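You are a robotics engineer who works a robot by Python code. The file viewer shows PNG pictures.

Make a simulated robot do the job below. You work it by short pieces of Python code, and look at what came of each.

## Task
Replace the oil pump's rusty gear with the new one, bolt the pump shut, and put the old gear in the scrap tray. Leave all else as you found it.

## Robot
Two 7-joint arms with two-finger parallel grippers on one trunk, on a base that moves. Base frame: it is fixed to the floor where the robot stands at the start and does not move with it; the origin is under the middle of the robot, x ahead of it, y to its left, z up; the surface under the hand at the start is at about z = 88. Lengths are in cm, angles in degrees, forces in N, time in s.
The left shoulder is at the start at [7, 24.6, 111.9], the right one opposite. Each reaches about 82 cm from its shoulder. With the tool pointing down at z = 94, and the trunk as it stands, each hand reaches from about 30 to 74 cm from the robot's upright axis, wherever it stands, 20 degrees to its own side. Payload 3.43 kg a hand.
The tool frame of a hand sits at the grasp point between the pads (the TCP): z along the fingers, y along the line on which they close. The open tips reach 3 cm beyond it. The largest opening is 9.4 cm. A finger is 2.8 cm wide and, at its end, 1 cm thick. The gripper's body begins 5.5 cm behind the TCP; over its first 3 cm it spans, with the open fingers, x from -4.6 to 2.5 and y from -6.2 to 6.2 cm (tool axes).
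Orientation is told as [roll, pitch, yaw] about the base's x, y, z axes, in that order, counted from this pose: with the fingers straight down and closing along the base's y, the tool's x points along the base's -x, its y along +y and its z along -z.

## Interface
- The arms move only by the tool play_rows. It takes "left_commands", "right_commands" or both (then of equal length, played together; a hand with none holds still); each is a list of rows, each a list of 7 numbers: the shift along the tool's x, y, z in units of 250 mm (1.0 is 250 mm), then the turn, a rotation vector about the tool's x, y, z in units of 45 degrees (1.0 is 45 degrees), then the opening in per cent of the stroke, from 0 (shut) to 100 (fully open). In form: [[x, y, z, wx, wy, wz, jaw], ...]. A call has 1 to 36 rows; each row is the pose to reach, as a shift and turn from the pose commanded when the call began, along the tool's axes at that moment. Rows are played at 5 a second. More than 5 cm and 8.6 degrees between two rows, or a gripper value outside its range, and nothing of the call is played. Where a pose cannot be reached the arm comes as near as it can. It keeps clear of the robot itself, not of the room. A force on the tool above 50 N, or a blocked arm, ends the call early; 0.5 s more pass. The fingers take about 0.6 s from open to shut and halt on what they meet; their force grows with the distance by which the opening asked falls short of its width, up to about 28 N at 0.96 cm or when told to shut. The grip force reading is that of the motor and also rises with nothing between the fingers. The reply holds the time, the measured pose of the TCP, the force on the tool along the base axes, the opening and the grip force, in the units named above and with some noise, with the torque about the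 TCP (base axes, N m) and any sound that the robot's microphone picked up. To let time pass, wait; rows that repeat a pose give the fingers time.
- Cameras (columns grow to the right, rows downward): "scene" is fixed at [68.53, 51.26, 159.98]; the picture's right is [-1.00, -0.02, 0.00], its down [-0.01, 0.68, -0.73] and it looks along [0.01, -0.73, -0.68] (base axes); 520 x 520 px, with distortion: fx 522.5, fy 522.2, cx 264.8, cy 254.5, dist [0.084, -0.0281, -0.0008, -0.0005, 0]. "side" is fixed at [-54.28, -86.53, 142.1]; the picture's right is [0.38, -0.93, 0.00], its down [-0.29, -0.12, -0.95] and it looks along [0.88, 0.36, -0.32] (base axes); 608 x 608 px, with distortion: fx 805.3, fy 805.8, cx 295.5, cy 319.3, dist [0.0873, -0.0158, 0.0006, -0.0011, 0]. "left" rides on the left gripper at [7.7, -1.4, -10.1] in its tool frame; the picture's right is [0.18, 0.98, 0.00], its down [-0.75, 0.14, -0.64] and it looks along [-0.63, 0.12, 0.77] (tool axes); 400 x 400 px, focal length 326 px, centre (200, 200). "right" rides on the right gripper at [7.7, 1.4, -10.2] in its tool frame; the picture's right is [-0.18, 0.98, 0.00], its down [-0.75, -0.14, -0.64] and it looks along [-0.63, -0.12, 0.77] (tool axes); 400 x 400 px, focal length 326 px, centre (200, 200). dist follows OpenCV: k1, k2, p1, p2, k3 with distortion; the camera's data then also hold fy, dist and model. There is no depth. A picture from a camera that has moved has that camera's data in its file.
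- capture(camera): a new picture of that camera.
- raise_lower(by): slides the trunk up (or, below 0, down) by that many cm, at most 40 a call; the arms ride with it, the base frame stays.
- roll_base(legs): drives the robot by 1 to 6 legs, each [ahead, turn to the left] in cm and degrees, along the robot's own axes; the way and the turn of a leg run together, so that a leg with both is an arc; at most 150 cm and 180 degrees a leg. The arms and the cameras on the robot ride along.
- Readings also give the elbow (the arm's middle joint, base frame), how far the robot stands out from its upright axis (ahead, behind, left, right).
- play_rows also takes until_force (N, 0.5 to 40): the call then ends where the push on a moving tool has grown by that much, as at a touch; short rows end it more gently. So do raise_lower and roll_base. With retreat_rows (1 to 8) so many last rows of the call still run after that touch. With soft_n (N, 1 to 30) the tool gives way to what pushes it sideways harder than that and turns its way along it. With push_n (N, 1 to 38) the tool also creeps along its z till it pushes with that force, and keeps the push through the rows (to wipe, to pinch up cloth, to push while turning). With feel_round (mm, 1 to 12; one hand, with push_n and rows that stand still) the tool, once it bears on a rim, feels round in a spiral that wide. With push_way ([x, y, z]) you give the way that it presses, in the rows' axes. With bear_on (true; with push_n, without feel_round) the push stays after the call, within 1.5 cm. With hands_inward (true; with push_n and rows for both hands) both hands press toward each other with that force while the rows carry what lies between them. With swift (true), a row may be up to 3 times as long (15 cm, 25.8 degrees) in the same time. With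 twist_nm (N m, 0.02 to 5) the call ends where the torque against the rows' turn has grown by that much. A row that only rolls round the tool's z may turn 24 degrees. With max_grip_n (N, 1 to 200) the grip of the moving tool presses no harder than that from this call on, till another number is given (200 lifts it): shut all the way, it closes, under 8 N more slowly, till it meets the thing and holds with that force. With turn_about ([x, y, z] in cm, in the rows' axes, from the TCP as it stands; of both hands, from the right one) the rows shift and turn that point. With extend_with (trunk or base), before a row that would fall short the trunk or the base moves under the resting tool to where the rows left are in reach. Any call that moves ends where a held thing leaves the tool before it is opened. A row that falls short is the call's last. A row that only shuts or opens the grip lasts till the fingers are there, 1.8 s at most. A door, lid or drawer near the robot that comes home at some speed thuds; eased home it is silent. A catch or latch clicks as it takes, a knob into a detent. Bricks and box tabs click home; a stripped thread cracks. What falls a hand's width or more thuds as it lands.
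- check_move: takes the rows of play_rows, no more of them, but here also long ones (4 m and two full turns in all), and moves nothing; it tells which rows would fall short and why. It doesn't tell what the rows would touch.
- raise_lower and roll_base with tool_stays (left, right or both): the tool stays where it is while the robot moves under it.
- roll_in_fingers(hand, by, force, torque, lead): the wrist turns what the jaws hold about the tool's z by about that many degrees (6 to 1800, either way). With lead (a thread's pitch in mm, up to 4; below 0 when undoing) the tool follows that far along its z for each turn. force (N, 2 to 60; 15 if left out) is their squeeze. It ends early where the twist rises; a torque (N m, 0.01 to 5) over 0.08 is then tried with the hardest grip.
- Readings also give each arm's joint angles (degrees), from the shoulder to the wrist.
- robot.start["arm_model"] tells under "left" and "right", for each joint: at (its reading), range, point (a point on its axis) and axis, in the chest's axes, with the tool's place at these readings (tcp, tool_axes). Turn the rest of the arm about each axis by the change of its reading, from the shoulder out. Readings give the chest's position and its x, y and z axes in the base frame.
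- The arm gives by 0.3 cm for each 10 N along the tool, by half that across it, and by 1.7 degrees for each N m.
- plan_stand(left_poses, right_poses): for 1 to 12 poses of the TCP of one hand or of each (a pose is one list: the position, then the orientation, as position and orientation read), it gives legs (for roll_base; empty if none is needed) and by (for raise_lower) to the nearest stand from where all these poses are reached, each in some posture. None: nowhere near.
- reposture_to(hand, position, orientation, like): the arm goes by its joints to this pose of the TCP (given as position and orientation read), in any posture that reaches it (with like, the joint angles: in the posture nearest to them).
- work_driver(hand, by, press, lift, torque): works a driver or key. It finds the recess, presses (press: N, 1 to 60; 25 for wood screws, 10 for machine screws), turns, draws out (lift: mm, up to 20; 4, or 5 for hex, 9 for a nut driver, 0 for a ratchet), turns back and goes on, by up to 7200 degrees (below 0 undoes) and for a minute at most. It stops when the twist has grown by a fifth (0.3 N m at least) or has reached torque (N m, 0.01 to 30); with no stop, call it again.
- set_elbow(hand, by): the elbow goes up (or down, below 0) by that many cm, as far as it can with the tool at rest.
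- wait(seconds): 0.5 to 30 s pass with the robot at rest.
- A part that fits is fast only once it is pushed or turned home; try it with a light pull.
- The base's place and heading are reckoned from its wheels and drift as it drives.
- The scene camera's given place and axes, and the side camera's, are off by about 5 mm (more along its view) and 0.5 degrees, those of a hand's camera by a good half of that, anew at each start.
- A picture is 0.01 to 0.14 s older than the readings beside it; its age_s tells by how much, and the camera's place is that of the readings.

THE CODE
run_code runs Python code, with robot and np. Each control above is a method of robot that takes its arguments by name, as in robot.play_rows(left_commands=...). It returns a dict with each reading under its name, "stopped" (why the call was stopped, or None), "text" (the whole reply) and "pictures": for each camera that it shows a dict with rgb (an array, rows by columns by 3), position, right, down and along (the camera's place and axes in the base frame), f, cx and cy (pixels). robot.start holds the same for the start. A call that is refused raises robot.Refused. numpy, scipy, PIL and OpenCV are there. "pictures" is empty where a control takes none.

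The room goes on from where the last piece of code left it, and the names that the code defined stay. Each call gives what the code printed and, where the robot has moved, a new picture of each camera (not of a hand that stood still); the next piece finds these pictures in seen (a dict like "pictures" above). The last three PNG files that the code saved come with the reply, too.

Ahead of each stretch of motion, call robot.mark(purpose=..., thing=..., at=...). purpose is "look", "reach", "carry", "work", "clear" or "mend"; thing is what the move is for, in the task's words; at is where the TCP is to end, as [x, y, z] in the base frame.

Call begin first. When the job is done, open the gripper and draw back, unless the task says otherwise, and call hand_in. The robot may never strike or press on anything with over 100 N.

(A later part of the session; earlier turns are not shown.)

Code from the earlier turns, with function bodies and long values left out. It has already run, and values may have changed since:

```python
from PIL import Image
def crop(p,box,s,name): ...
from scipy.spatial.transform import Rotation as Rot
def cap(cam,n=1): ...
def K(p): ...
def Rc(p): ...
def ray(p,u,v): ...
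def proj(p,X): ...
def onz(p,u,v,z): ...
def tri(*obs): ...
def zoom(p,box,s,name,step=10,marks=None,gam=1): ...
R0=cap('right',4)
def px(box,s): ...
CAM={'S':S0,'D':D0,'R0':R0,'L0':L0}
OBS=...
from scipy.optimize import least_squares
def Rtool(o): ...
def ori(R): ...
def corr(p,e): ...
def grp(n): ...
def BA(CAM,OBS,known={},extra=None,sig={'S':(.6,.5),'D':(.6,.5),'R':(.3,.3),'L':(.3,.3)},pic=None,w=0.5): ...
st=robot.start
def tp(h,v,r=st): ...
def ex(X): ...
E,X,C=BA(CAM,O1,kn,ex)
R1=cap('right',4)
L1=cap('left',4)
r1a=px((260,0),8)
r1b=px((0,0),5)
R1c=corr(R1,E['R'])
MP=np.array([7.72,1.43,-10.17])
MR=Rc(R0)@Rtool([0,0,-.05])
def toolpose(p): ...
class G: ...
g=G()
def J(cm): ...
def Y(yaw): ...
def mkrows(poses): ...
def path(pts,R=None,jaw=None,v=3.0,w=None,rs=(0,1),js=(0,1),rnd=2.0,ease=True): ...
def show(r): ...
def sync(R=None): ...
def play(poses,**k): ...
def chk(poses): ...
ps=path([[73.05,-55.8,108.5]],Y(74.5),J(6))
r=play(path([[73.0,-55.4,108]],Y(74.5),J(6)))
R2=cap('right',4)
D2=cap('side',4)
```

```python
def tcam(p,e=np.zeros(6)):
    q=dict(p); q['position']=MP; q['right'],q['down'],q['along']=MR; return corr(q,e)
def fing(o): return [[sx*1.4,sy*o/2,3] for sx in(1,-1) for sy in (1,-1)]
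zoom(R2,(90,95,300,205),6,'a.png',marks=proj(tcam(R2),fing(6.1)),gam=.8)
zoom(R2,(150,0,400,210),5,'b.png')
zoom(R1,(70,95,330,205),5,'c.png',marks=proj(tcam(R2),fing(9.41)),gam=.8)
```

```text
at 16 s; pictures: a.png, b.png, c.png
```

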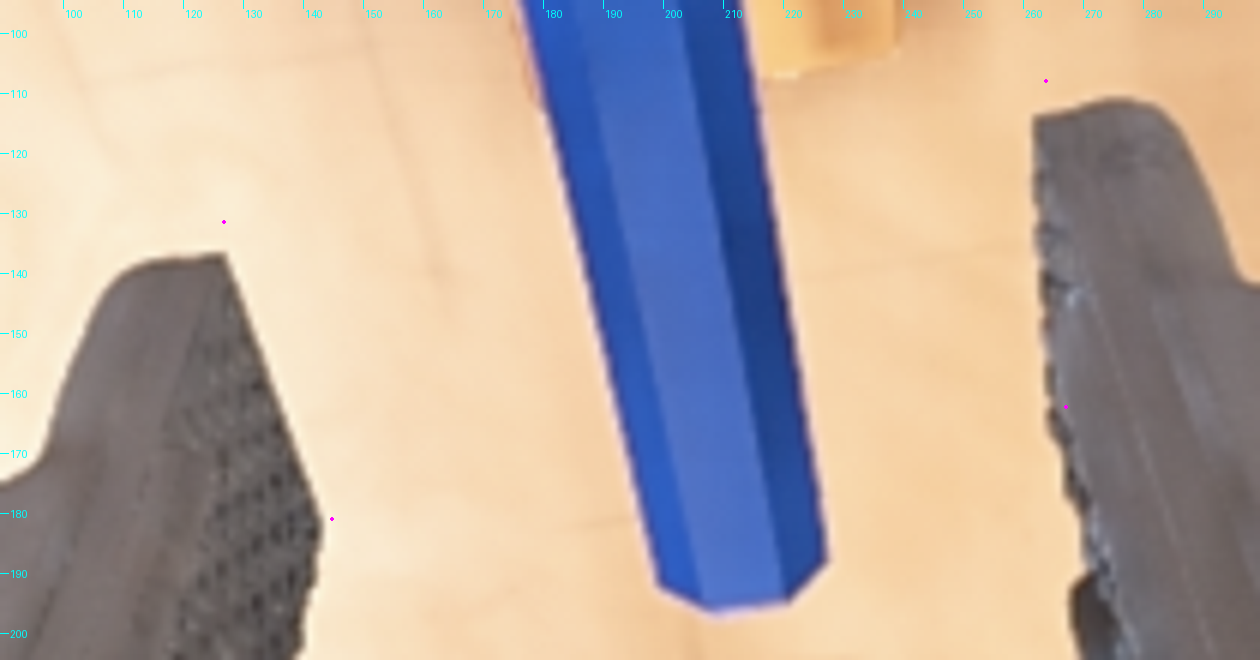

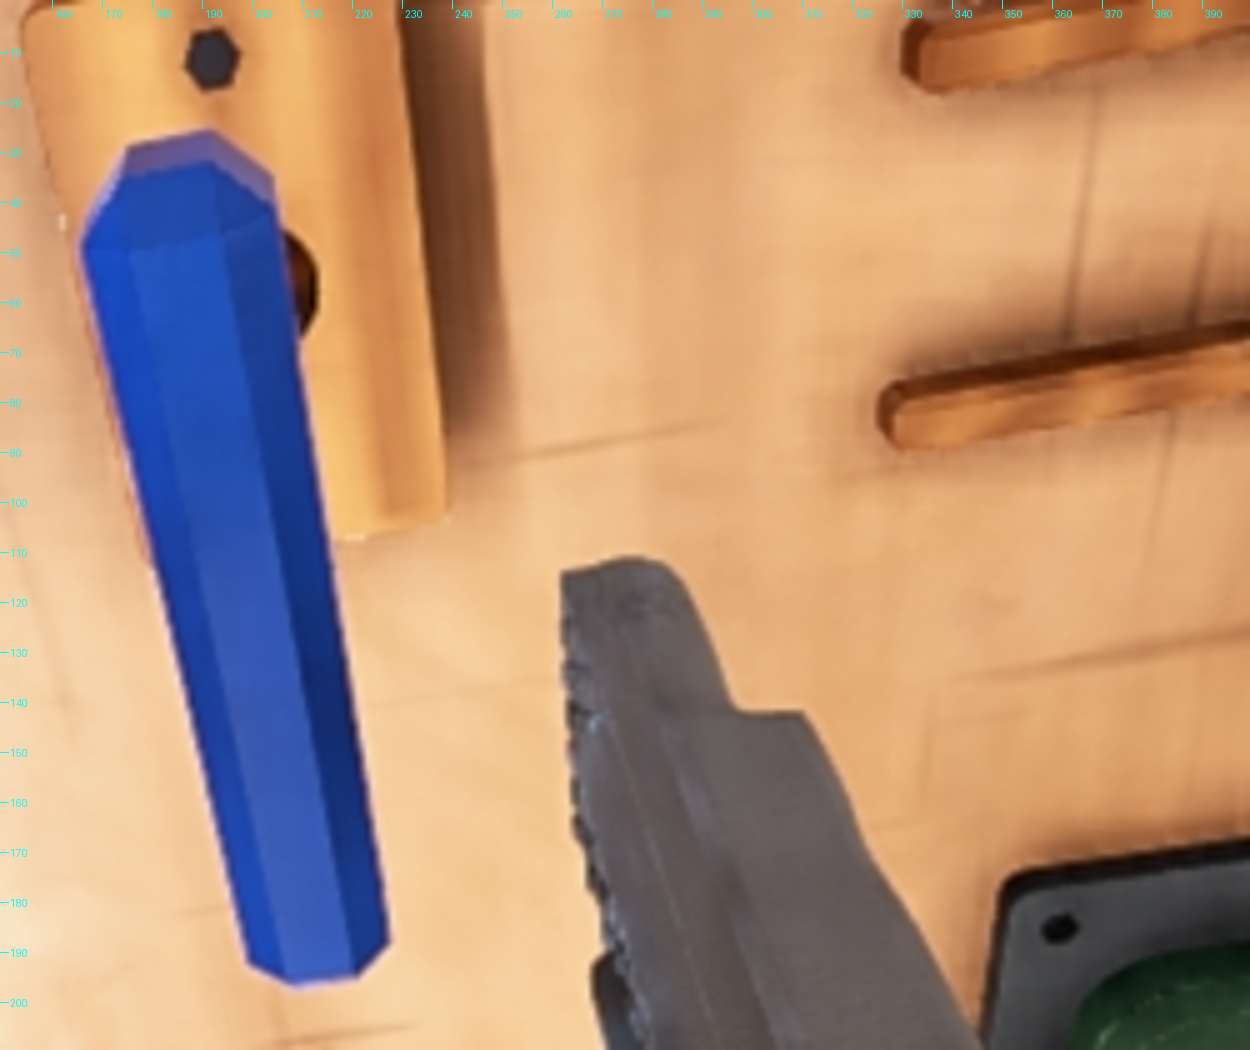

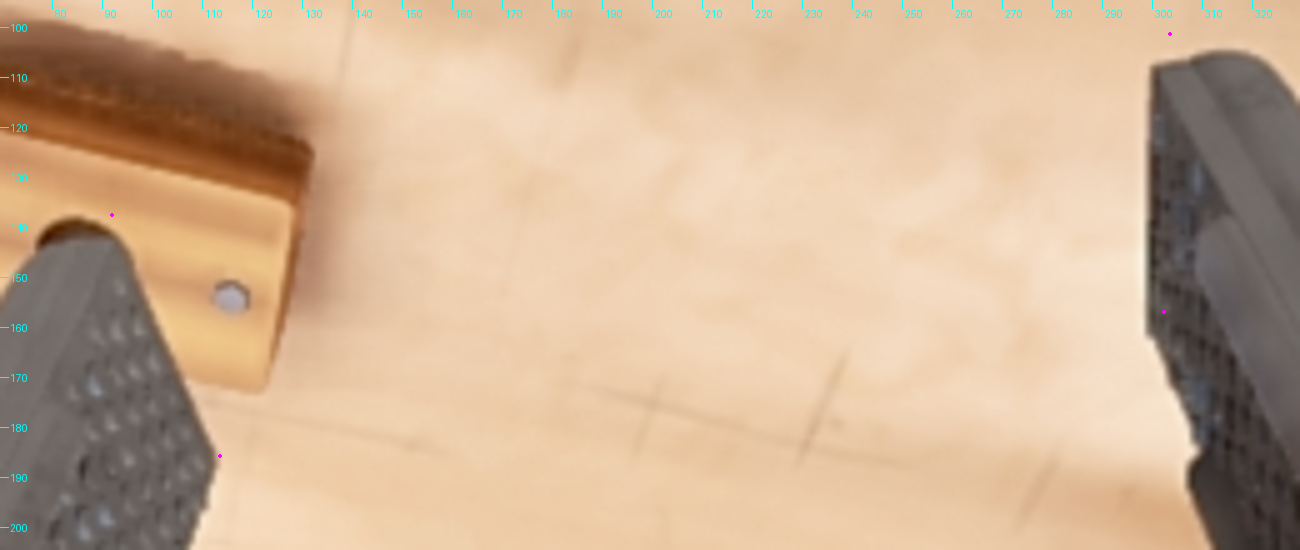

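```python
r2a=px((90,95),6); r2b=px((150,0),5); r1c=px((70,95),5)
FO=[(6.07,1,-1,r2a(226,254)),(6.07,-1,-1,r2a(324,524)),(6.07,1,1,r2a(1033,116)),(9.41,1,1,r1c(1151,66)),(9.41,-1,1,r1c(1148,330)),(9.41,-1,-1,r1c(217,461))]
def setpose(p,pos,R):
    p['tp']=np.array(pos,float); p['tR']=R; p['position']=p['tp']+R@MP; p['right'],p['down'],p['along']=MR@R.T; return p
setpose(R1,[61.7,-42.69,113.15],Y(10.9)); setpose(R2,[73.17,-55.45,108.05],Y(74.56))
CAM.update(R1=R1,R2=R2)
OBS['nutB']['R1']=r1a(660,290); OBS['p_farB']['R1']=r1a(177,390); OBS['boss']['R1']=r1a(983,413)
OBS['blk1']['R1']=r1b(581,772); OBS['blk2']['R1']=r1b(279,702); OBS['blk2']['R2']=r2b(213,60); OBS['p_farB']['R2']=r2b(1060,928)
OBS['r1far']['R1']=r1b(746,292); OBS['r2far']['R1']=r1b(440,206); OBS['r1far']['R2']=r2b(892,425); OBS['r2far']['R2']=r2b(920,64)
OBS.pop('htop',None)
PS={}
def BA2(extra=None,w=0.5,pr=None):
    gs=['S','D','R','L']; ks=[k for k in OBS if len(OBS[k])>1]; cs=[c for c in CAM if grp(c) in 'RL']
    sig={'S':(.8,.6),'D':(.8,.6),'R':(.3,.3),'L':(.3,.3)}
    X0=[tri(*[(CAM[c],*uv) for c,uv in OBS[k].items()])[0] for k in ks]
    def mv(p,f,c0):
        q=dict(p); Rr=Rot.from_rotvec(np.radians(f[3:])).as_matrix(); q['position']=c0+Rr@(np.array(p['position'])-c0)+f[:3]
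        q['right'],q['down'],q['along']=Rc(p)@Rr.T; return q
    T0={c:toolpose(CAM[c])[0] for c in cs}
    n0=24+6*len(cs)+6
    def un(x):
        E={g_:x[6*i:6*i+6] for i,g_ in enumerate(gs)}
        F={c:x[24+6*i:30+6*i] for i,c in enumerate(cs)}; m=x[n0-6:n0]
        X={k:x[n0+3*i:n0+3*i+3] for i,k in enumerate(ks)}; C={}
        for c in CAM:
            q=corr(CAM[c],E[grp(c)])
            if c in F: q=mv(q,F[c],T0[c])
            if c in('R0','L0'): q=mv(q,np.r_[m[:2],0,0,0,m[2]],np.array([10.,0,0]))
            C[c]=q
        return E,F,X,C,m
    def f(x):
        E,F,X,C,m=un(x); r=[]
        for c in CAM:
            kk=[k for k in ks if c in OBS[k]]
            if kk: r+=list(((proj(C[c],[X[k] for k in kk])-np.array([OBS[k][c] for k in kk]))/w).ravel())
        for g_ in gs: r+=list(E[g_][:3]/sig[g_][0])+list(E[g_][3:]/sig[g_][1])
        for c in cs: r+=list(F[c][:3]/PS.get(c,.07))+list(F[c][3:]/.1)
        r+=list(m/np.array([1,1,1,.2,.05,.05]))
        r+=list(((proj(tcam(R2,E['R']),[[sx*(1.4+m[3]),sy*(o/2+m[5]),3+m[4]] for o,sx,sy,uv in FO])-np.array([a[3] for a in FO]))/.6).ravel())
        if extra: r+=list(extra(X))
        return np.array(r)
    s=least_squares(f,np.r_[np.zeros(n0),np.ravel(X0)],loss='soft_l1',f_scale=2)
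    E,F,X,C,m=un(s.x); sd=np.sqrt(np.diag(np.linalg.inv(s.jac.T@s.jac)))
    for i,k in enumerate(ks):
        if pr is None or k in pr: print(k,X[k],'sd',sd[n0+3*i:n0+3*i+3],{c:round(float(np.linalg.norm(proj(C[c],X[k])[0]-uv)),1) for c,uv in OBS[k].items()})
    print('R',E['R'],sd[12:18],'m',m)
    for c in cs[-4:]: print(c,F[c])
    return E,X,C
E,X,C=BA2(ex)
TC=tcam(R2,E['R'])
for z in (103.2,103.4,103.6):
    a=(onz(C['R2'],*r2b(130,249),z)+onz(C['R2'],*r2b(221,232),z))/2; b=(onz(C['R2'],*r2b(289,987),z)+onz(C['R2'],*r2b(356,979),z))/2
    print(z,a,b,(a+b)/2,np.linalg.norm(a-b),np.degrees(np.arctan2(*(b-a)[[1,0]])))
zoom(D2,(370,230,450,390),7,'a.png',marks=proj(C['D'],[np.r_[X['blkhole'][:2],z] for z in (88,91,99,101,102,103,104)]+[a,b]+[R2['tp']+R2['tR']@np.array(v) for v in fing(6.1)]))
```

```text
nutA [ 62.762 -21.456  95.196] sd [0.147 0.162 0.176] {'S': 0.1, 'D': 0.1}
nutB [ 60.07  -31.248  95.199] sd [0.099 0.111 0.173] {'S': 0.1, 'D': 0.2, 'R1': 0.1}
shaft [ 61.905 -24.6    97.804] sd [0.146 0.158 0.182] {'S': 0.4, 'D': 0.3}
boss [ 60.963 -28.04   96.028] sd [0.102 0.124 0.174] {'S': 0.1, 'D': 0.2, 'R1': 0.1}
p_nearA [ 60.103 -18.353  88.838] sd [0.148 0.163 0.181] {'S': 0.4, 'D': 0.5, 'L0': 0.1}
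p_nearB [ 56.271 -32.504  88.839] sd [0.141 0.14  0.181] {'S': 0.1, 'D': 0.0}
p_farB [ 62.745 -34.354  88.841] sd [0.102 0.106 0.181] {'D': 0.2, 'R0': 0.4, 'R1': 0.1, 'R2': 0.2}
rack1 [ 54.708 -46.905  88.552] sd [0.128 0.109 0.191] {'S': 0.2, 'D': 0.3, 'R0': 0.3}
rack2 [ 54.038 -49.592  88.472] sd [0.129 0.111 0.192] {'S': 0.3, 'D': 0.3, 'R0': 0.2}
blk1 [ 73.983 -52.193  90.861] sd [0.121 0.1   0.199] {'S': 0.2, 'D': 0.2, 'R1': 0.1}
blk2 [ 72.153 -58.688  90.905] sd [0.089 0.093 0.194] {'S': 0.1, 'D': 0.3, 'R1': 0.3, 'R2': 0.2}
blkhole [ 73.112 -55.429  90.732] sd [0.155 0.128 0.203] {'S': 0.0, 'D': 0.0}
hole1 [77.651 -0.92  89.67 ] sd [0.203 0.218 0.233] {'S': 0.1, 'D': 0.3, 'L0': 0.2}
hole2 [79.479  5.834 89.667] sd [0.226 0.244 0.234] {'S': 0.1, 'D': 0.1}
bs1 [82.23   8.365 89.848] sd [0.241 0.255 0.265] {'S': 0.2, 'D': 0.2}
bs2 [ 76.897 -11.222  89.847] sd [0.179 0.187 0.217] {'S': 0.0, 'D': 0.0, 'L0': 0.1}
geartop [75.842 -7.651 93.837] sd [0.185 0.207 0.217] {'S': 0.1, 'D': 0.2}
r1near [ 46.67  -43.068  88.929] sd [0.13  0.126 0.178] {'S': 0.3, 'D': 0.4, 'R0': 0.4}
r2near [ 45.053 -48.772  88.932] sd [0.136 0.127 0.194] {'S': 0.2, 'D': 0.2, 'R0': 0.1}
r1far [ 63.8   -47.724  88.922] sd [0.095 0.09  0.175] {'S': 0.2, 'D': 0.4, 'R0': 0.2, 'R1': 0.4, 'R2': 0.5}
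r2far [ 62.226 -53.479  89.008] sd [0.098 0.091 0.174] {'S': 0.1, 'D': 0.2, 'R0': 0.2, 'R1': 0.3, 'R2': 0.3}
R [ 0.039 -0.139 -0.358  0.096 -0.137  0.144] [0.053 0.068 0.133 0.208 0.172 0.152] m [-0.261  0.03   0.402 -0.057  0.006  0.031]
R0 [ 0.003 -0.002  0.015 -0.022 -0.024 -0.011]
L0 [-0.005  0.002  0.011 -0.003 -0.005  0.01 ]
R1 [-0.001  0.029 -0.046  0.041  0.014  0.02 ]
R2 [ 0.003 -0.029  0.025 -0.002  0.008 -0.03 ]
103.2 [ 71.911 -59.428 103.2  ] [ 74.193 -51.187 103.2  ] [ 73.052 -55.308 103.2  ] 8.551277770001438 74.52282860762539
103.4 [ 71.88  -59.473 103.4  ] [ 74.132 -51.34  103.4  ] [ 73.006 -55.406 103.4  ] 8.43899247575333 74.52282860762539
103.6 [ 71.849 -59.517 103.6  ] [ 74.071 -51.493 103.6  ] [ 72.96  -55.505 103.6  ] 8.326707181505233 74.52282860762539
at 16 s; pictures: a.png
```

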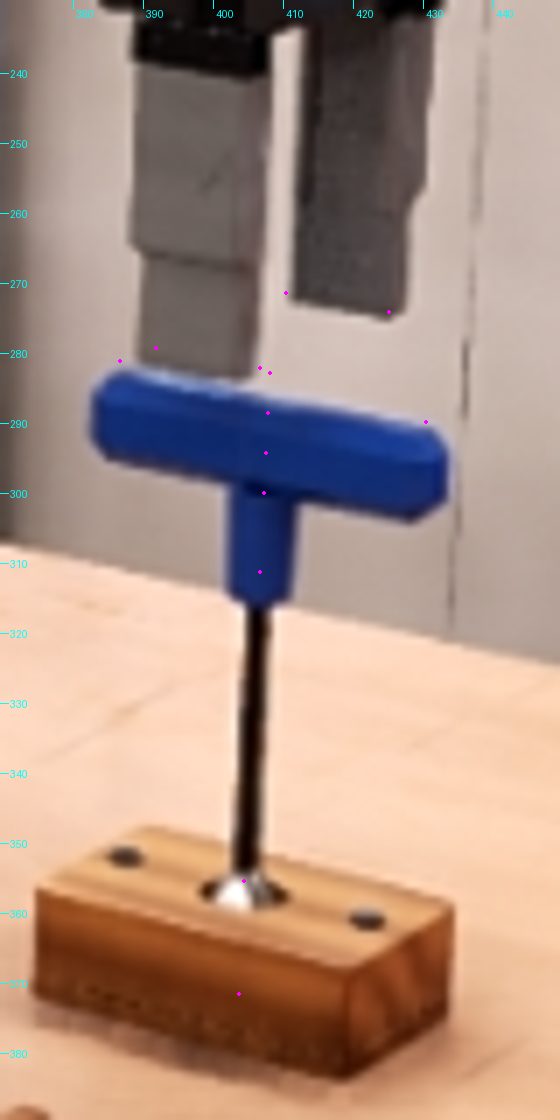

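```python
g.p=np.array([73.17,-55.47,108.07]); g.R=Y(74.55)
DRV=np.array([73.07,-55.41,101.1])
robot.mark(purpose='reach',thing='nut driver',at=list(DRV))
ps=path([DRV],Y(74.5),J(3.6),v=2.0); ps+=[(ps[-1][0],ps[-1][1],0.)]
r=play(ps)
R3=cap('right',4); S3=cap('scene',4); D3=cap('side',4)
zoom(R3,(0,0,400,280),3,'a.png',step=20,marks=proj(TC,[[0,0,z] for z in (3,6,9,10.3,13)]))
zoom(D3,(370,230,450,390),7,'b.png')
```

```text
time: 17.9 | right_position: [72.86, -55.38, 101.02] | right_orientation: [0.2, -0.1, 74.7] | right_ft_force: [0.7, 0.5, 0.3] | right_wrist_torque: [0.0, -0.05, 0.0] | right_opening: 2.2 | right_grip_force: 28.0 | right_joint angles: [142.5, 25.5, -31.7, 69.0, 24.4, -79.2, -81.8] | right joints allow a turn about the tool's z of: [270.0, -130.0] | chest position: [13.78, -6.72, 111.81] | 
  cmd [ 73.07 -55.41 101.1 ] [ 0.   0.  74.5] cam [ 72.905 -55.309 101.084] [ 0.127 -0.053 74.641]
at 18 s; pictures: scene, right, side, a.png, b.png
```

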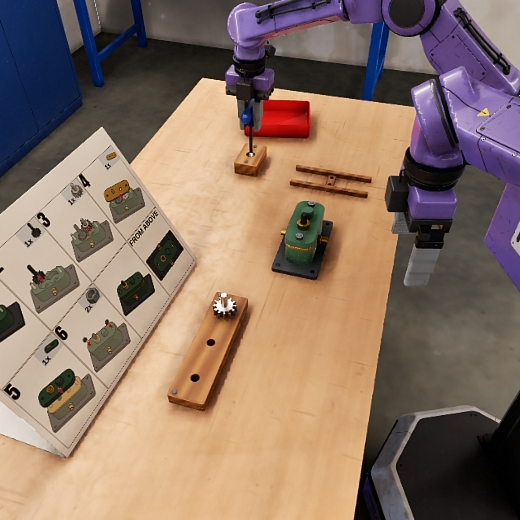

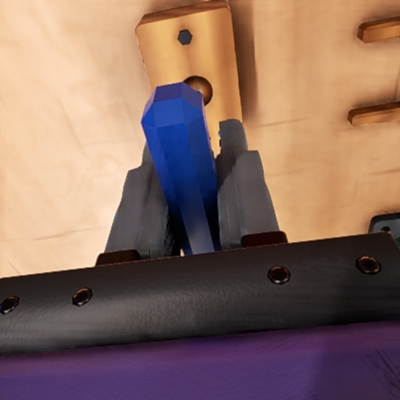

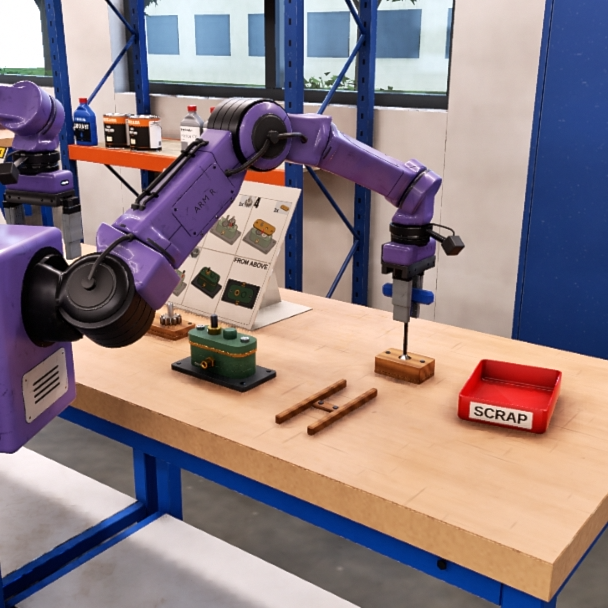

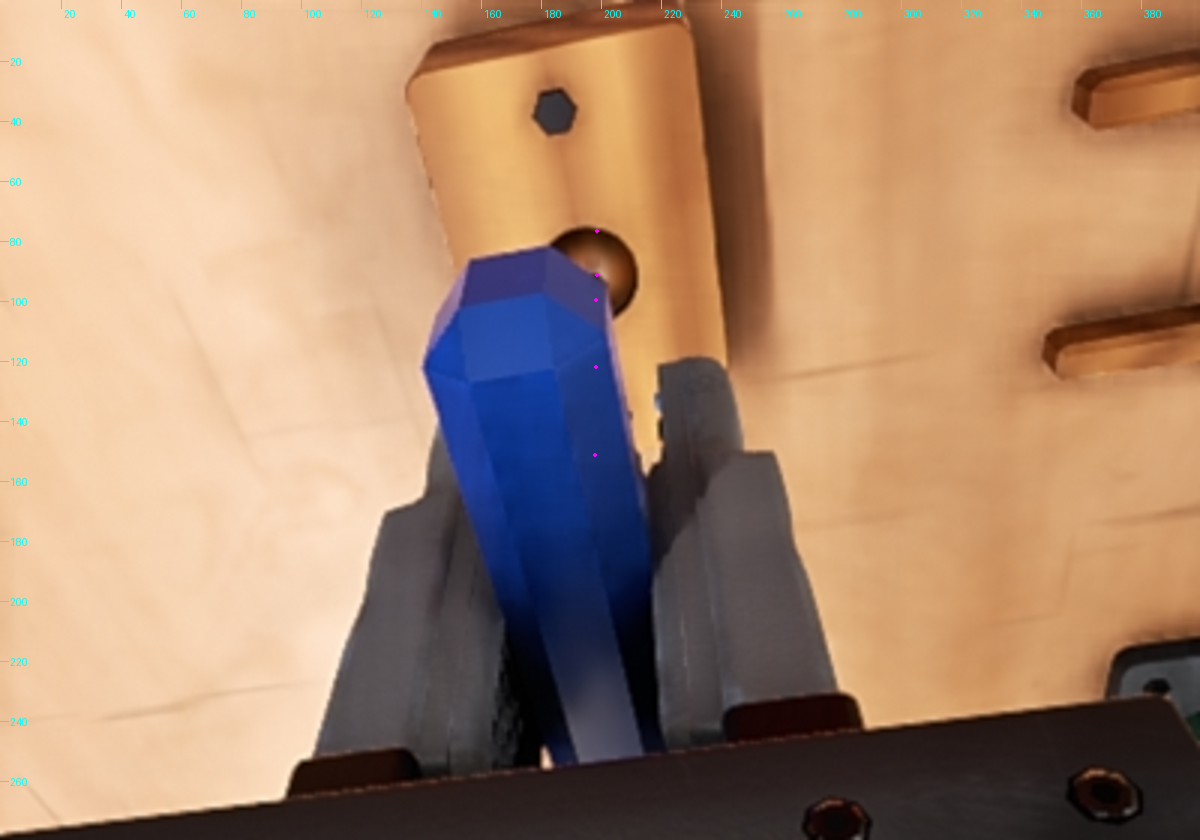

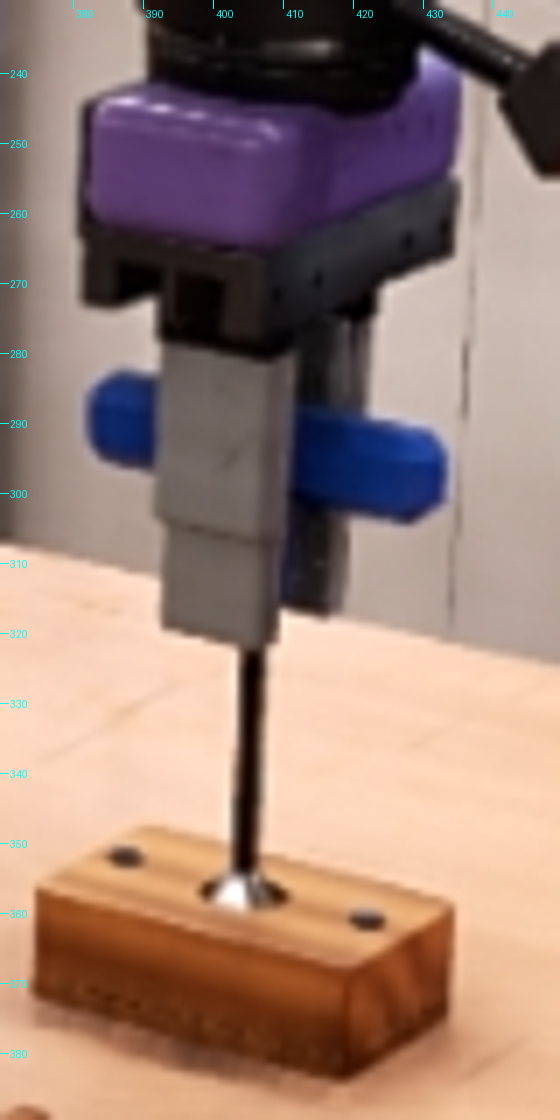

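```python
r3=px((0,0),3)
setpose(R3,[72.9,-55.35,101.06],Rtool([.1,-.05,74.62])); CAM['R3']=R3; OBS['blk2']['R3']=r3(555,111)
DRV=np.array([72.95,-55.37,101.06]); g.p=np.array([72.95,-55.37,101.07])
robot.mark(purpose='carry',thing='nut driver',at=[60.07,-31.25,110])
r=play(path([DRV+[0,0,7],[68,-46,110.5],[60.07,-31.25,110]],Y(74.5),v=3,rnd=3))
def grab(n=4):
    return cap('right',n),cap('scene',n),cap('side',n)
R4,S4,D4=grab()
def two(S,D,name,sb=(280,165,335,245),db=(195,280,280,360),s=10,ms=None):
    a=zoom(S,sb,s,name,marks=None if ms is None else proj(C['S'],ms)); b=zoom(D,db,s,name,marks=None if ms is None else proj(C['D'],ms))
    im=Image.new('RGB',(a.width+b.width,max(a.height,b.height))); im.paste(a,(0,0)); im.paste(b,(a.width,0)); im.save(name)
two(S4,D4,'a.png',ms=[X['nutB']+[0,0,z] for z in (0,1,2,3,4,5,6,7,8)])
zoom(R4,(120,20,280,180),7,'b.png',marks=proj(TC,[[0,0,z] for z in (10.3,13,14.7)]))
```

```text
time: 23.4 | right_position: [60.08, -31.38, 109.92] | right_orientation: [0.1, -0.1, 74.7] | right_ft_force: [0.2, -0.2, -0.6] | right_wrist_torque: [-0.01, -0.05, 0.0] | right_opening: 2.21 | right_grip_force: 28.2 | right_joint angles: [146.3, 73.3, 57.3, 114.8, -20.1, -130.4, 23.3] | right joints allow a turn about the tool's z of: [160.0, -220.0] | chest position: [13.78, -6.72, 111.88] | 
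  cmd [ 60.07 -31.25 110.  ] [ 0.   0.  74.5] cam [ 60.098 -31.537 109.893] [ 0.042  0.044 74.529]
at 23 s; pictures: scene, right, side, a.png, b.png
```

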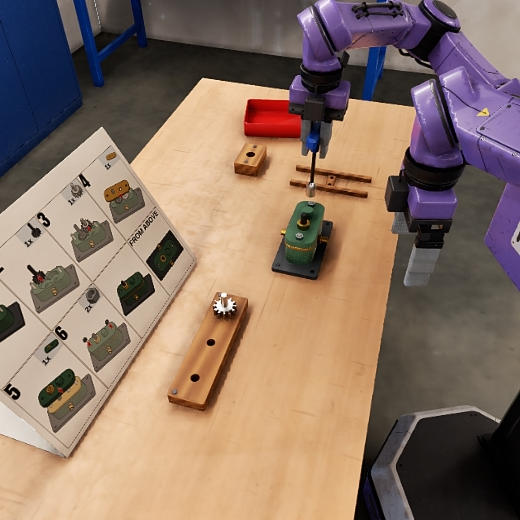

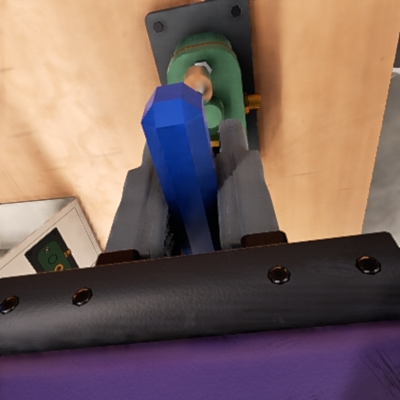

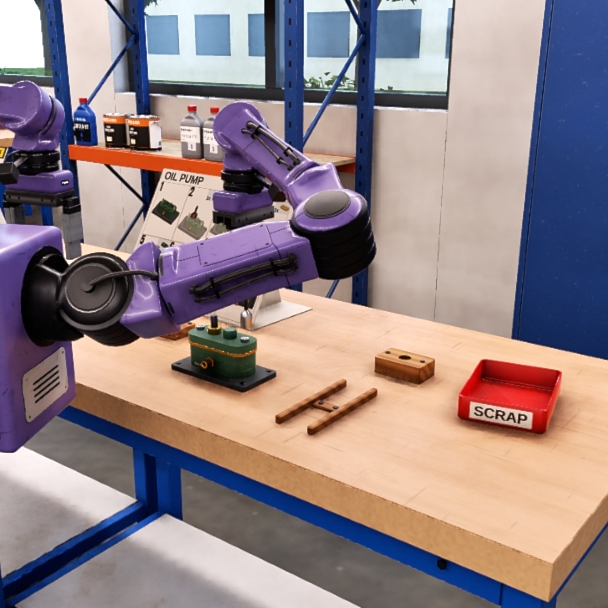

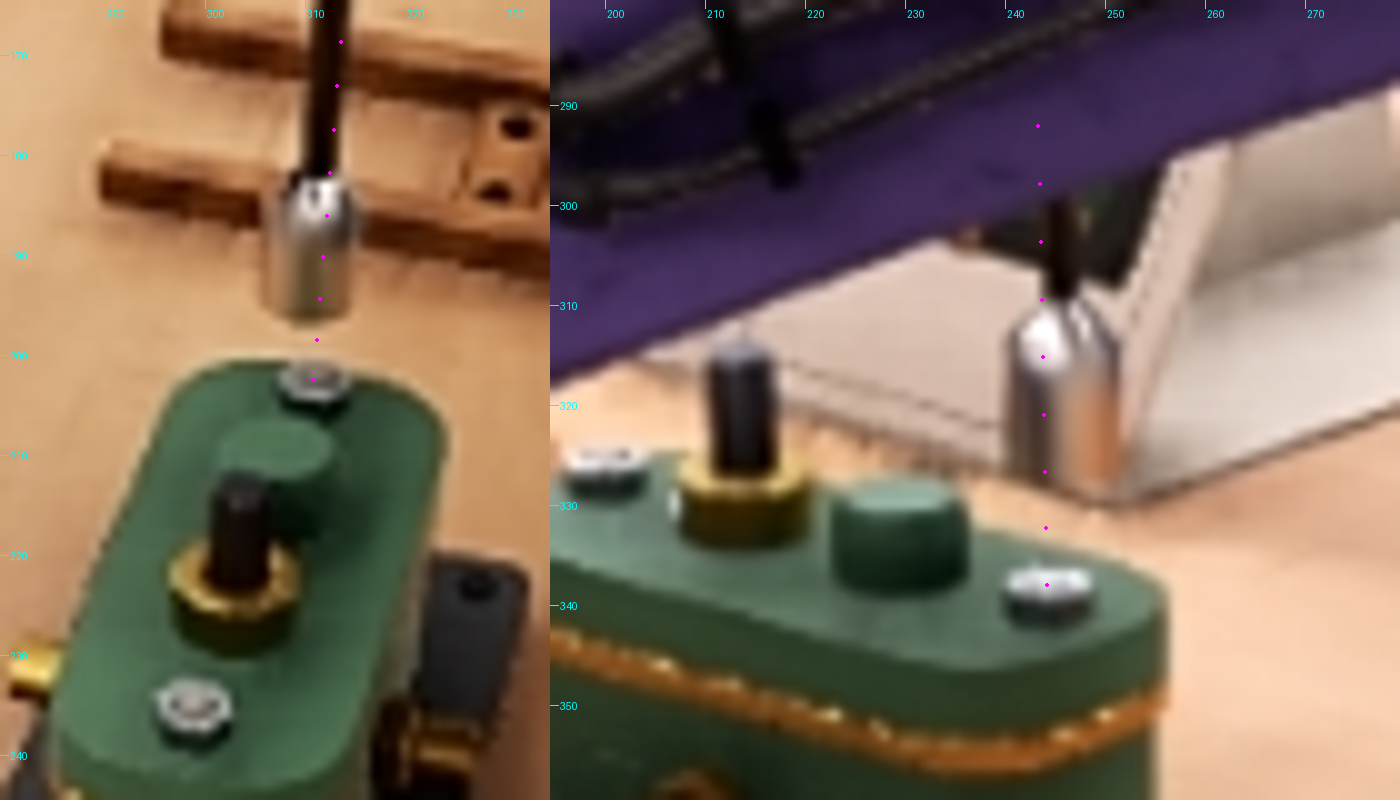

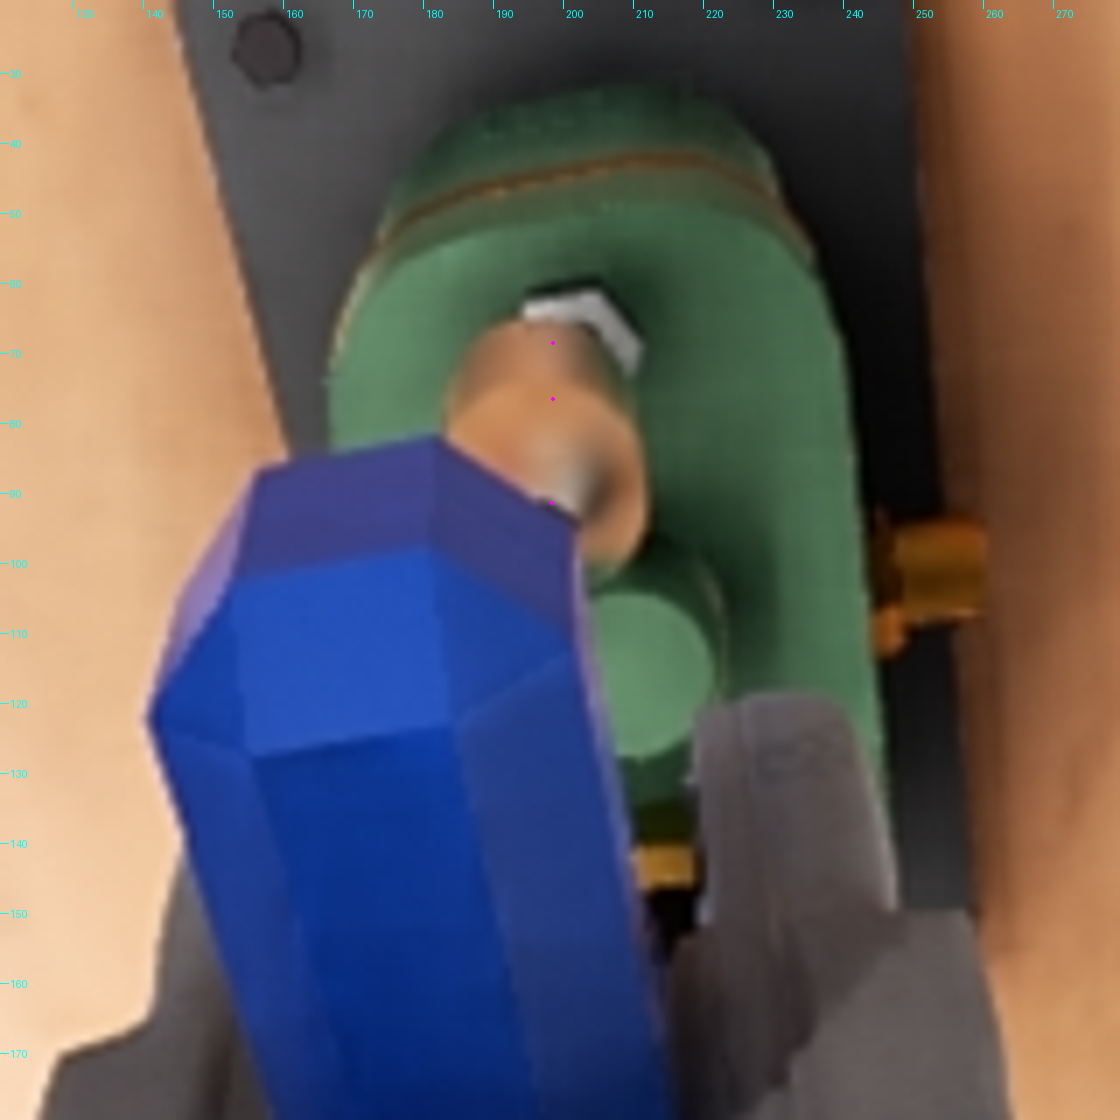

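```python
ts=px((280,165),10); td=lambda x,y:px((195,280),10)(x-550,y)
tip,e=tri((C['S'],*ts(307,295)),(C['D'],*td(1065,474))); print(tip,e,tip-X['nutB'])
t2,e=tri((C['S'],*ts(318,180)),(C['D'],*td(1061,303))); print(t2,e,t2-X['nutB'])
zoom(R4,(135,0,275,130),8,'a.png',gam=.7)
def circ(c,r,n=24,R=np.eye(3)): return [np.array(c)+R@np.array([r*np.cos(a),r*np.sin(a),0]) for a in np.linspace(0,2*np.pi,n,endpoint=False)]
zoom(R4,(170,50,230,110),16,'b.png',marks=proj(TC,circ([0,-.1,12.8],.95)+circ([0,-.1,10.6],.95)))
```

```text
[ 60.311 -31.495  97.108] [0.0055357389515940676, 0.005535738951583428] [ 0.24  -0.247  1.909]
[ 60.328 -31.403 100.019] [0.09061388358498032, 0.09061388358501353] [ 0.257 -0.155  4.819]
at 23 s; pictures: a.png, b.png
```

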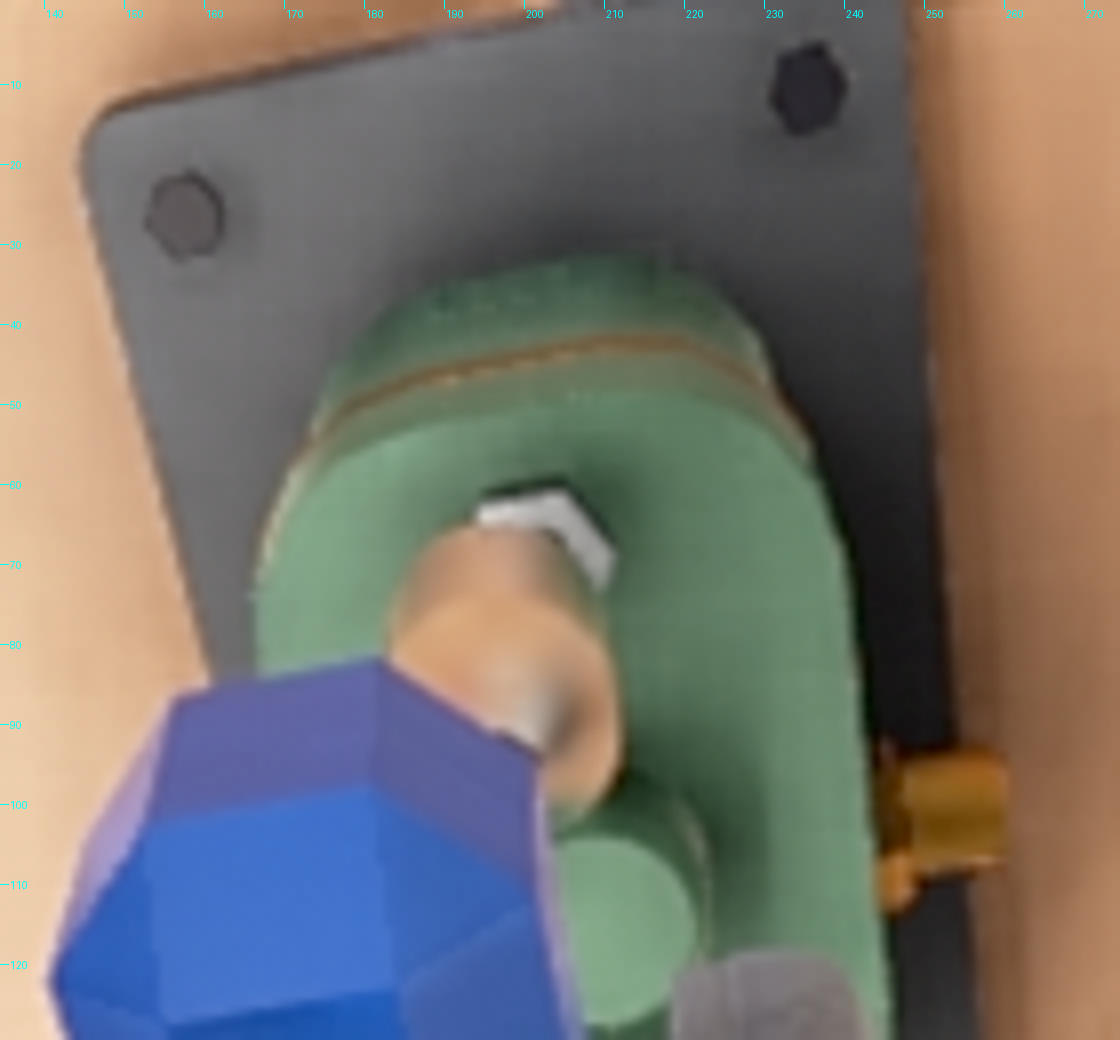

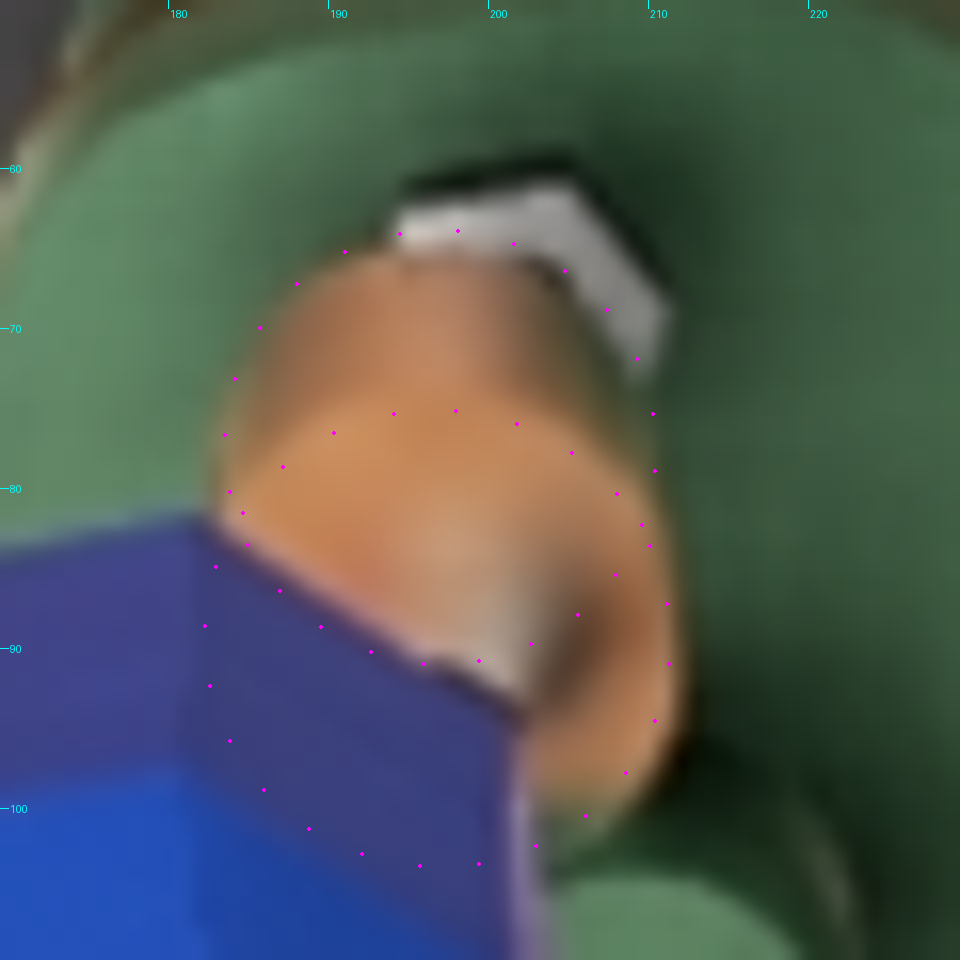

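```python
r4=px((135,0),8)
setpose(R4,[60.09,-31.42,109.92],Rtool([.06,0,74.56])); CAM['R4']=R4; OBS['p_farB']['R4']=r4(186,216); OBS['p_nearB']['R4']=r4(808,89); OBS['boss']['R4']=r4(610,931)
E,X,C=BA2(ex,pr=['nutA','nutB','boss','shaft','p_farB','blk1','blk2']); TC=tcam(R2,E['R'])
robot.mark(purpose='reach',thing='right nut of the pump',at=[59.85,-31.2,108.6])
r=play(path([g.p+[-.24,.12,-1.35]],v=.6))
R5,S5,D5=grab()
two(S5,D5,'a.png',ms=[X['nutB']+[0,0,z] for z in (0,1,2,3,4,5,6,7,8)])
zoom(R5,(135,0,275,130),8,'b.png',gam=.7)
```

```text
nutA [ 62.639 -21.428  95.23 ] sd [0.135 0.142 0.162] {'S': 0.1, 'D': 0.1}
nutB [ 59.971 -31.216  95.234] sd [0.082 0.092 0.16 ] {'S': 0.1, 'D': 0.2, 'R1': 0.1}
shaft [ 61.786 -24.575  97.84 ] sd [0.134 0.14  0.17 ] {'S': 0.4, 'D': 0.3}
boss [ 60.824 -27.998  96.081] sd [0.082 0.098 0.161] {'S': 0.2, 'D': 0.3, 'R1': 0.4, 'R4': 0.9}
p_farB [ 62.684 -34.325  88.859] sd [0.08  0.084 0.16 ] {'D': 0.2, 'R0': 0.4, 'R1': 0.2, 'R2': 0.2, 'R4': 0.4}
blk1 [ 73.95  -52.17   90.884] sd [0.107 0.092 0.183] {'S': 0.1, 'D': 0.2, 'R1': 0.1}
blk2 [ 72.14  -58.688  90.917] sd [0.067 0.077 0.174] {'S': 0.1, 'D': 0.3, 'R1': 0.2, 'R2': 0.1, 'R3': 0.1}
R [ 0.023 -0.136 -0.437  0.121 -0.193  0.179] [0.052 0.061 0.129 0.183 0.17  0.135] m [-0.359 -0.011  0.431 -0.048  0.008  0.049]
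R1 [-0.051  0.045 -0.029  0.038  0.021  0.07 ]
R2 [-0.003 -0.009  0.027  0.003  0.012 -0.026]
R3 [-0.021 -0.011 -0.005 -0.003  0.007 -0.002]
R4 [ 0.091 -0.022 -0.013  0.003 -0.019 -0.027]
time: 24.6 | right_position: [59.72, -31.08, 108.64] | right_orientation: [0.1, -0.1, 74.7] | right_ft_force: [0.5, -0.1, -0.6] | right_wrist_torque: [0.02, -0.01, -0.03] | right_opening: 2.21 | right_grip_force: 28.1 | right_joint angles: [145.3, 74.3, 57.0, 116.7, -22.5, -128.4, 22.8] | right joints allow a turn about the tool's z of: [160.0, -220.0] | chest position: [13.79, -6.72, 111.88] | 
  cmd [ 59.83 -31.13 108.65] [ 0.   0.  74.5] cam [ 59.829 -31.112 108.604] [ 0.023 -0.032 74.575]
at 25 s; pictures: scene, right, side, a.png, b.png
```

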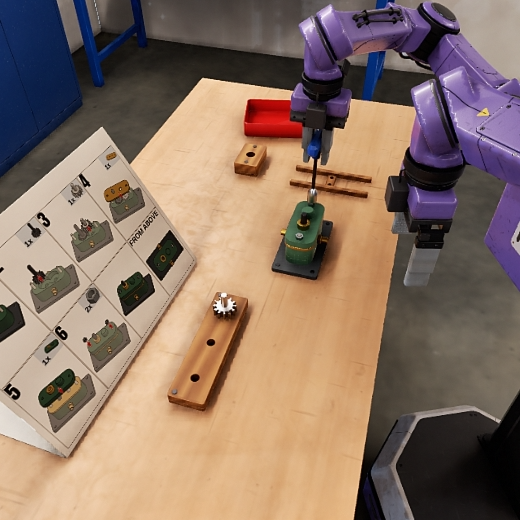

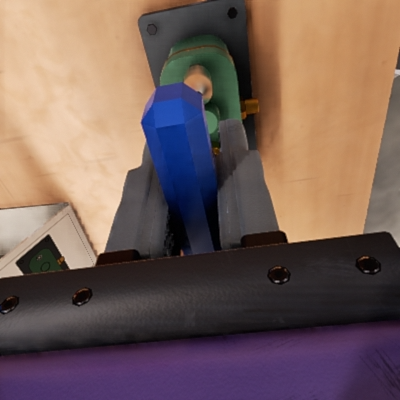

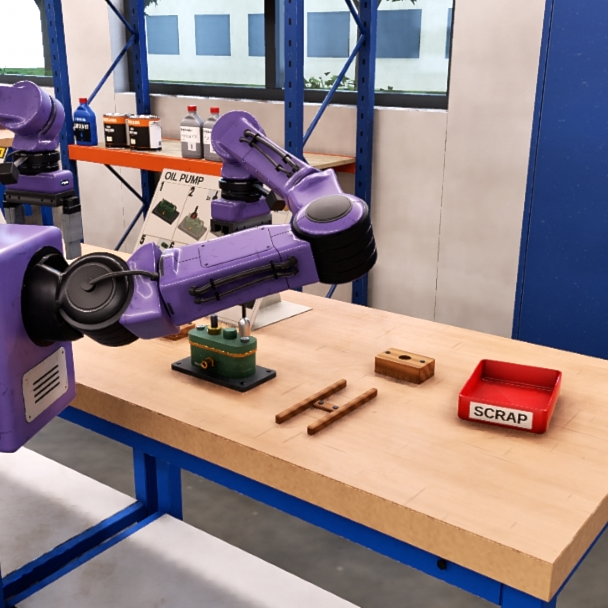

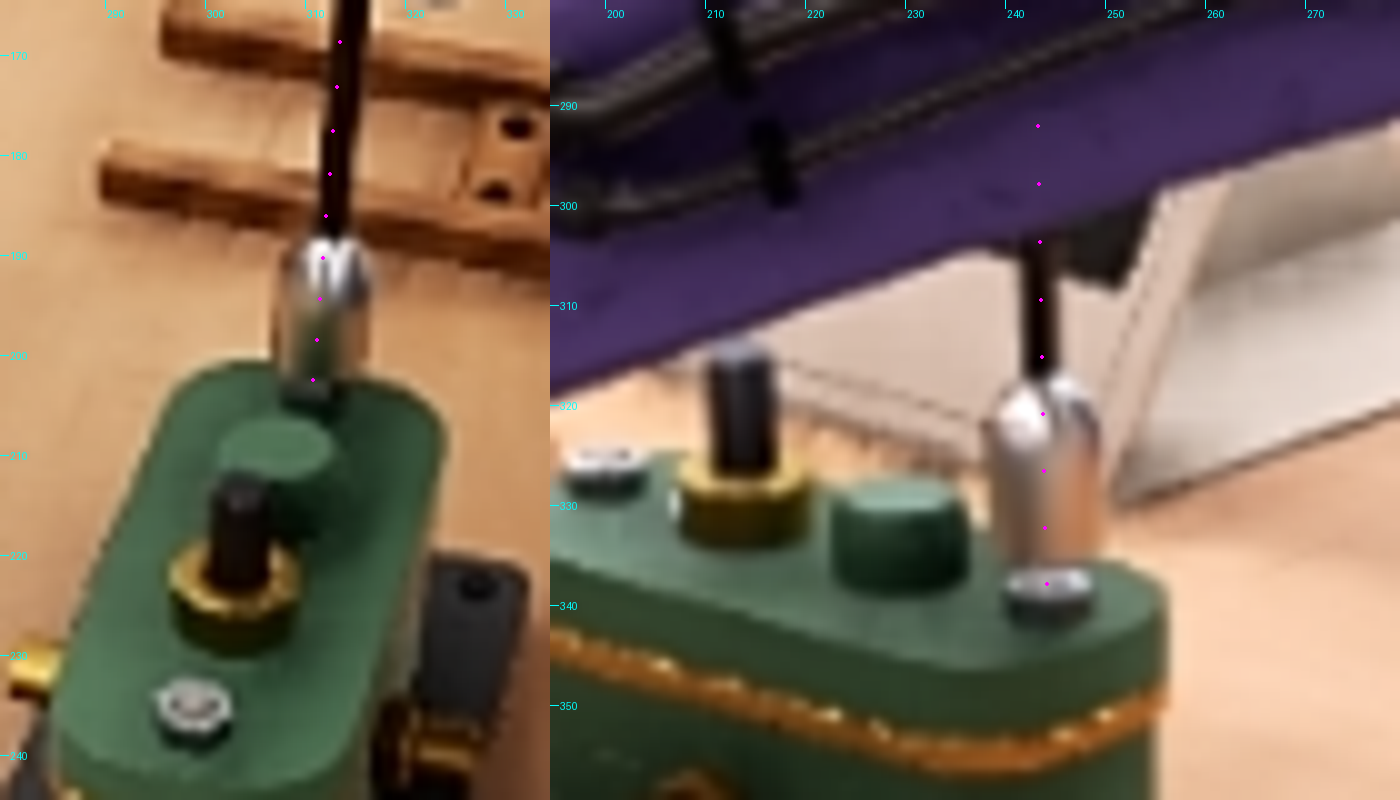

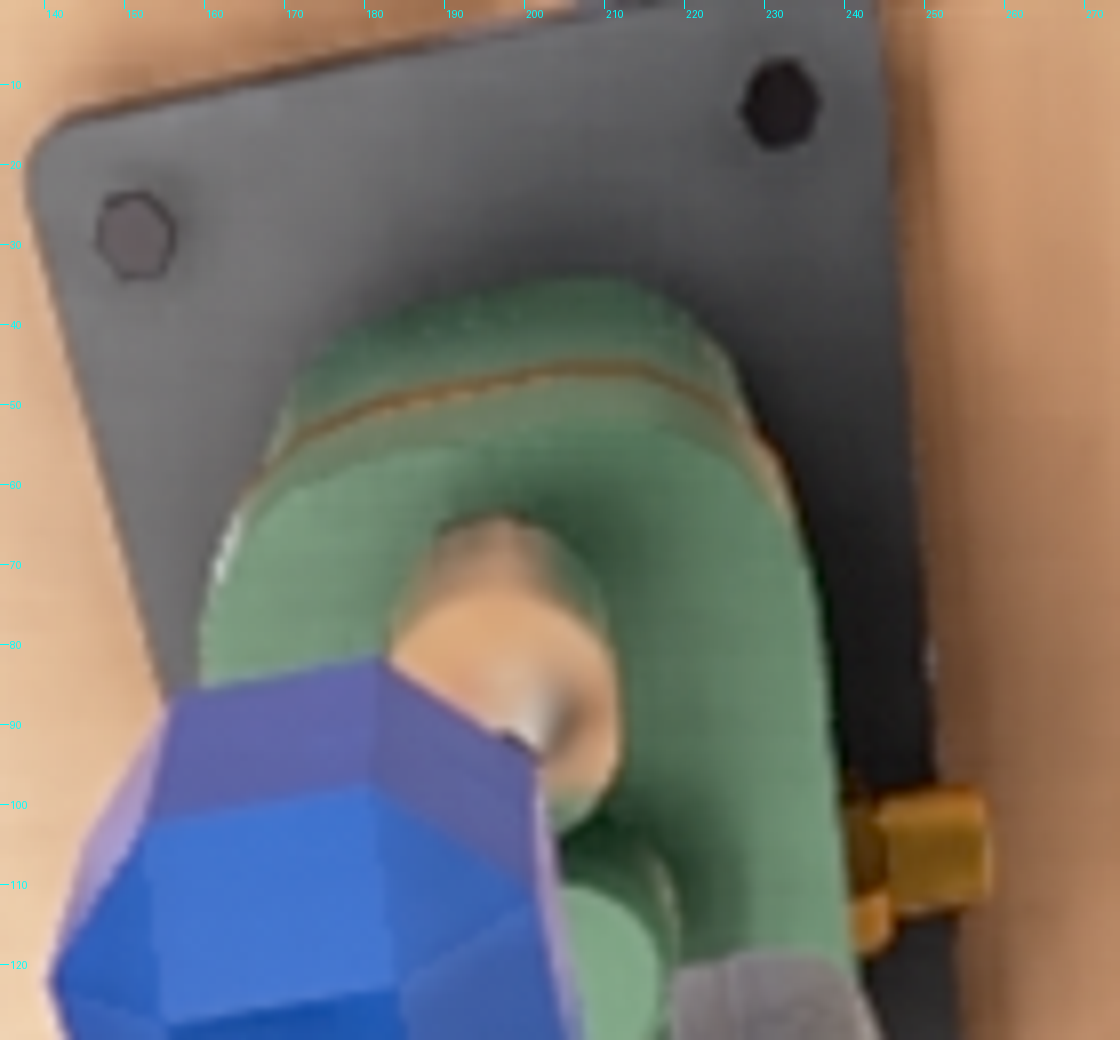

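```python
setpose(R5,[59.8,-31.11,108.63],Rtool([.04,-.04,74.58])); CAM['R5']=R5; OBS['p_farB']['R5']=r4(136,236); OBS['p_nearB']['R5']=r4(781,104)
OVB=g.p.copy()
robot.mark(purpose='work',thing='right nut of the pump',at=[59.85,-31.15,107.7])
r=robot.work_driver(hand='right',by=-360,press=10,lift=9); print(r['text'])
R6,S6,D6=grab(); print(toolpose(R6)[0],ori(toolpose(R6)[1]))
two(S6,D6,'a.png',ms=[X['nutB']+[0,0,z] for z in (0,1,2,3,4,5,6,7,8)])
zoom(R6,(135,0,275,130),8,'b.png',gam=.7)
```

```text
time: 51.1
left_position: [48.78, -1.67, 112.55]
left_orientation: [0.2, -0.2, -0.1]
left_ft_force: [-0.5, 0.1, 0.1]
left_wrist_torque: [0.03, 0.03, -0.01]
left_opening: 9.42
left_grip_force: 0.1
left_joint angles: [142.7, 16.5, 73.0, 103.7, -11.0, -98.3, 94.5]
left_elbow: [32.23, 27.53, 133.97]
right_position: [59.99, -32.01, 107.33]
right_orientation: [-2.7, -0.7, -134.1]
right_ft_force: [1.2, 1.7, 1.0]
right_wrist_torque: [0.16, -0.11, -0.02]
right_opening: 2.21
right_grip_force: 28.1
right_joint angles: [134.1, 77.1, 67.0, 115.8, -21.7, -131.7, -127.3]
right_elbow: [37.82, -55.19, 117.48]
trunk travel left (down, up): [-69.9, 14.1]
robot x, y, heading: [13.64, -6.62, 10.8]
stands out: [50.8, 27.2, 36.2, 59.3]
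chest position: [13.77, -6.72, 111.86]
chest axes: [[0.9819, 0.1893, -0.0001], [-0.1893, 0.9819, 0.0001], [0.0002, -0.0001, 1.0]]
turned: -118.0
stopped: the bit has left its recess
[ 59.967 -31.762 107.349] [  -2.717   -0.589 -134.326]
at 51 s; pictures: scene, right, side, a.png, b.png
```

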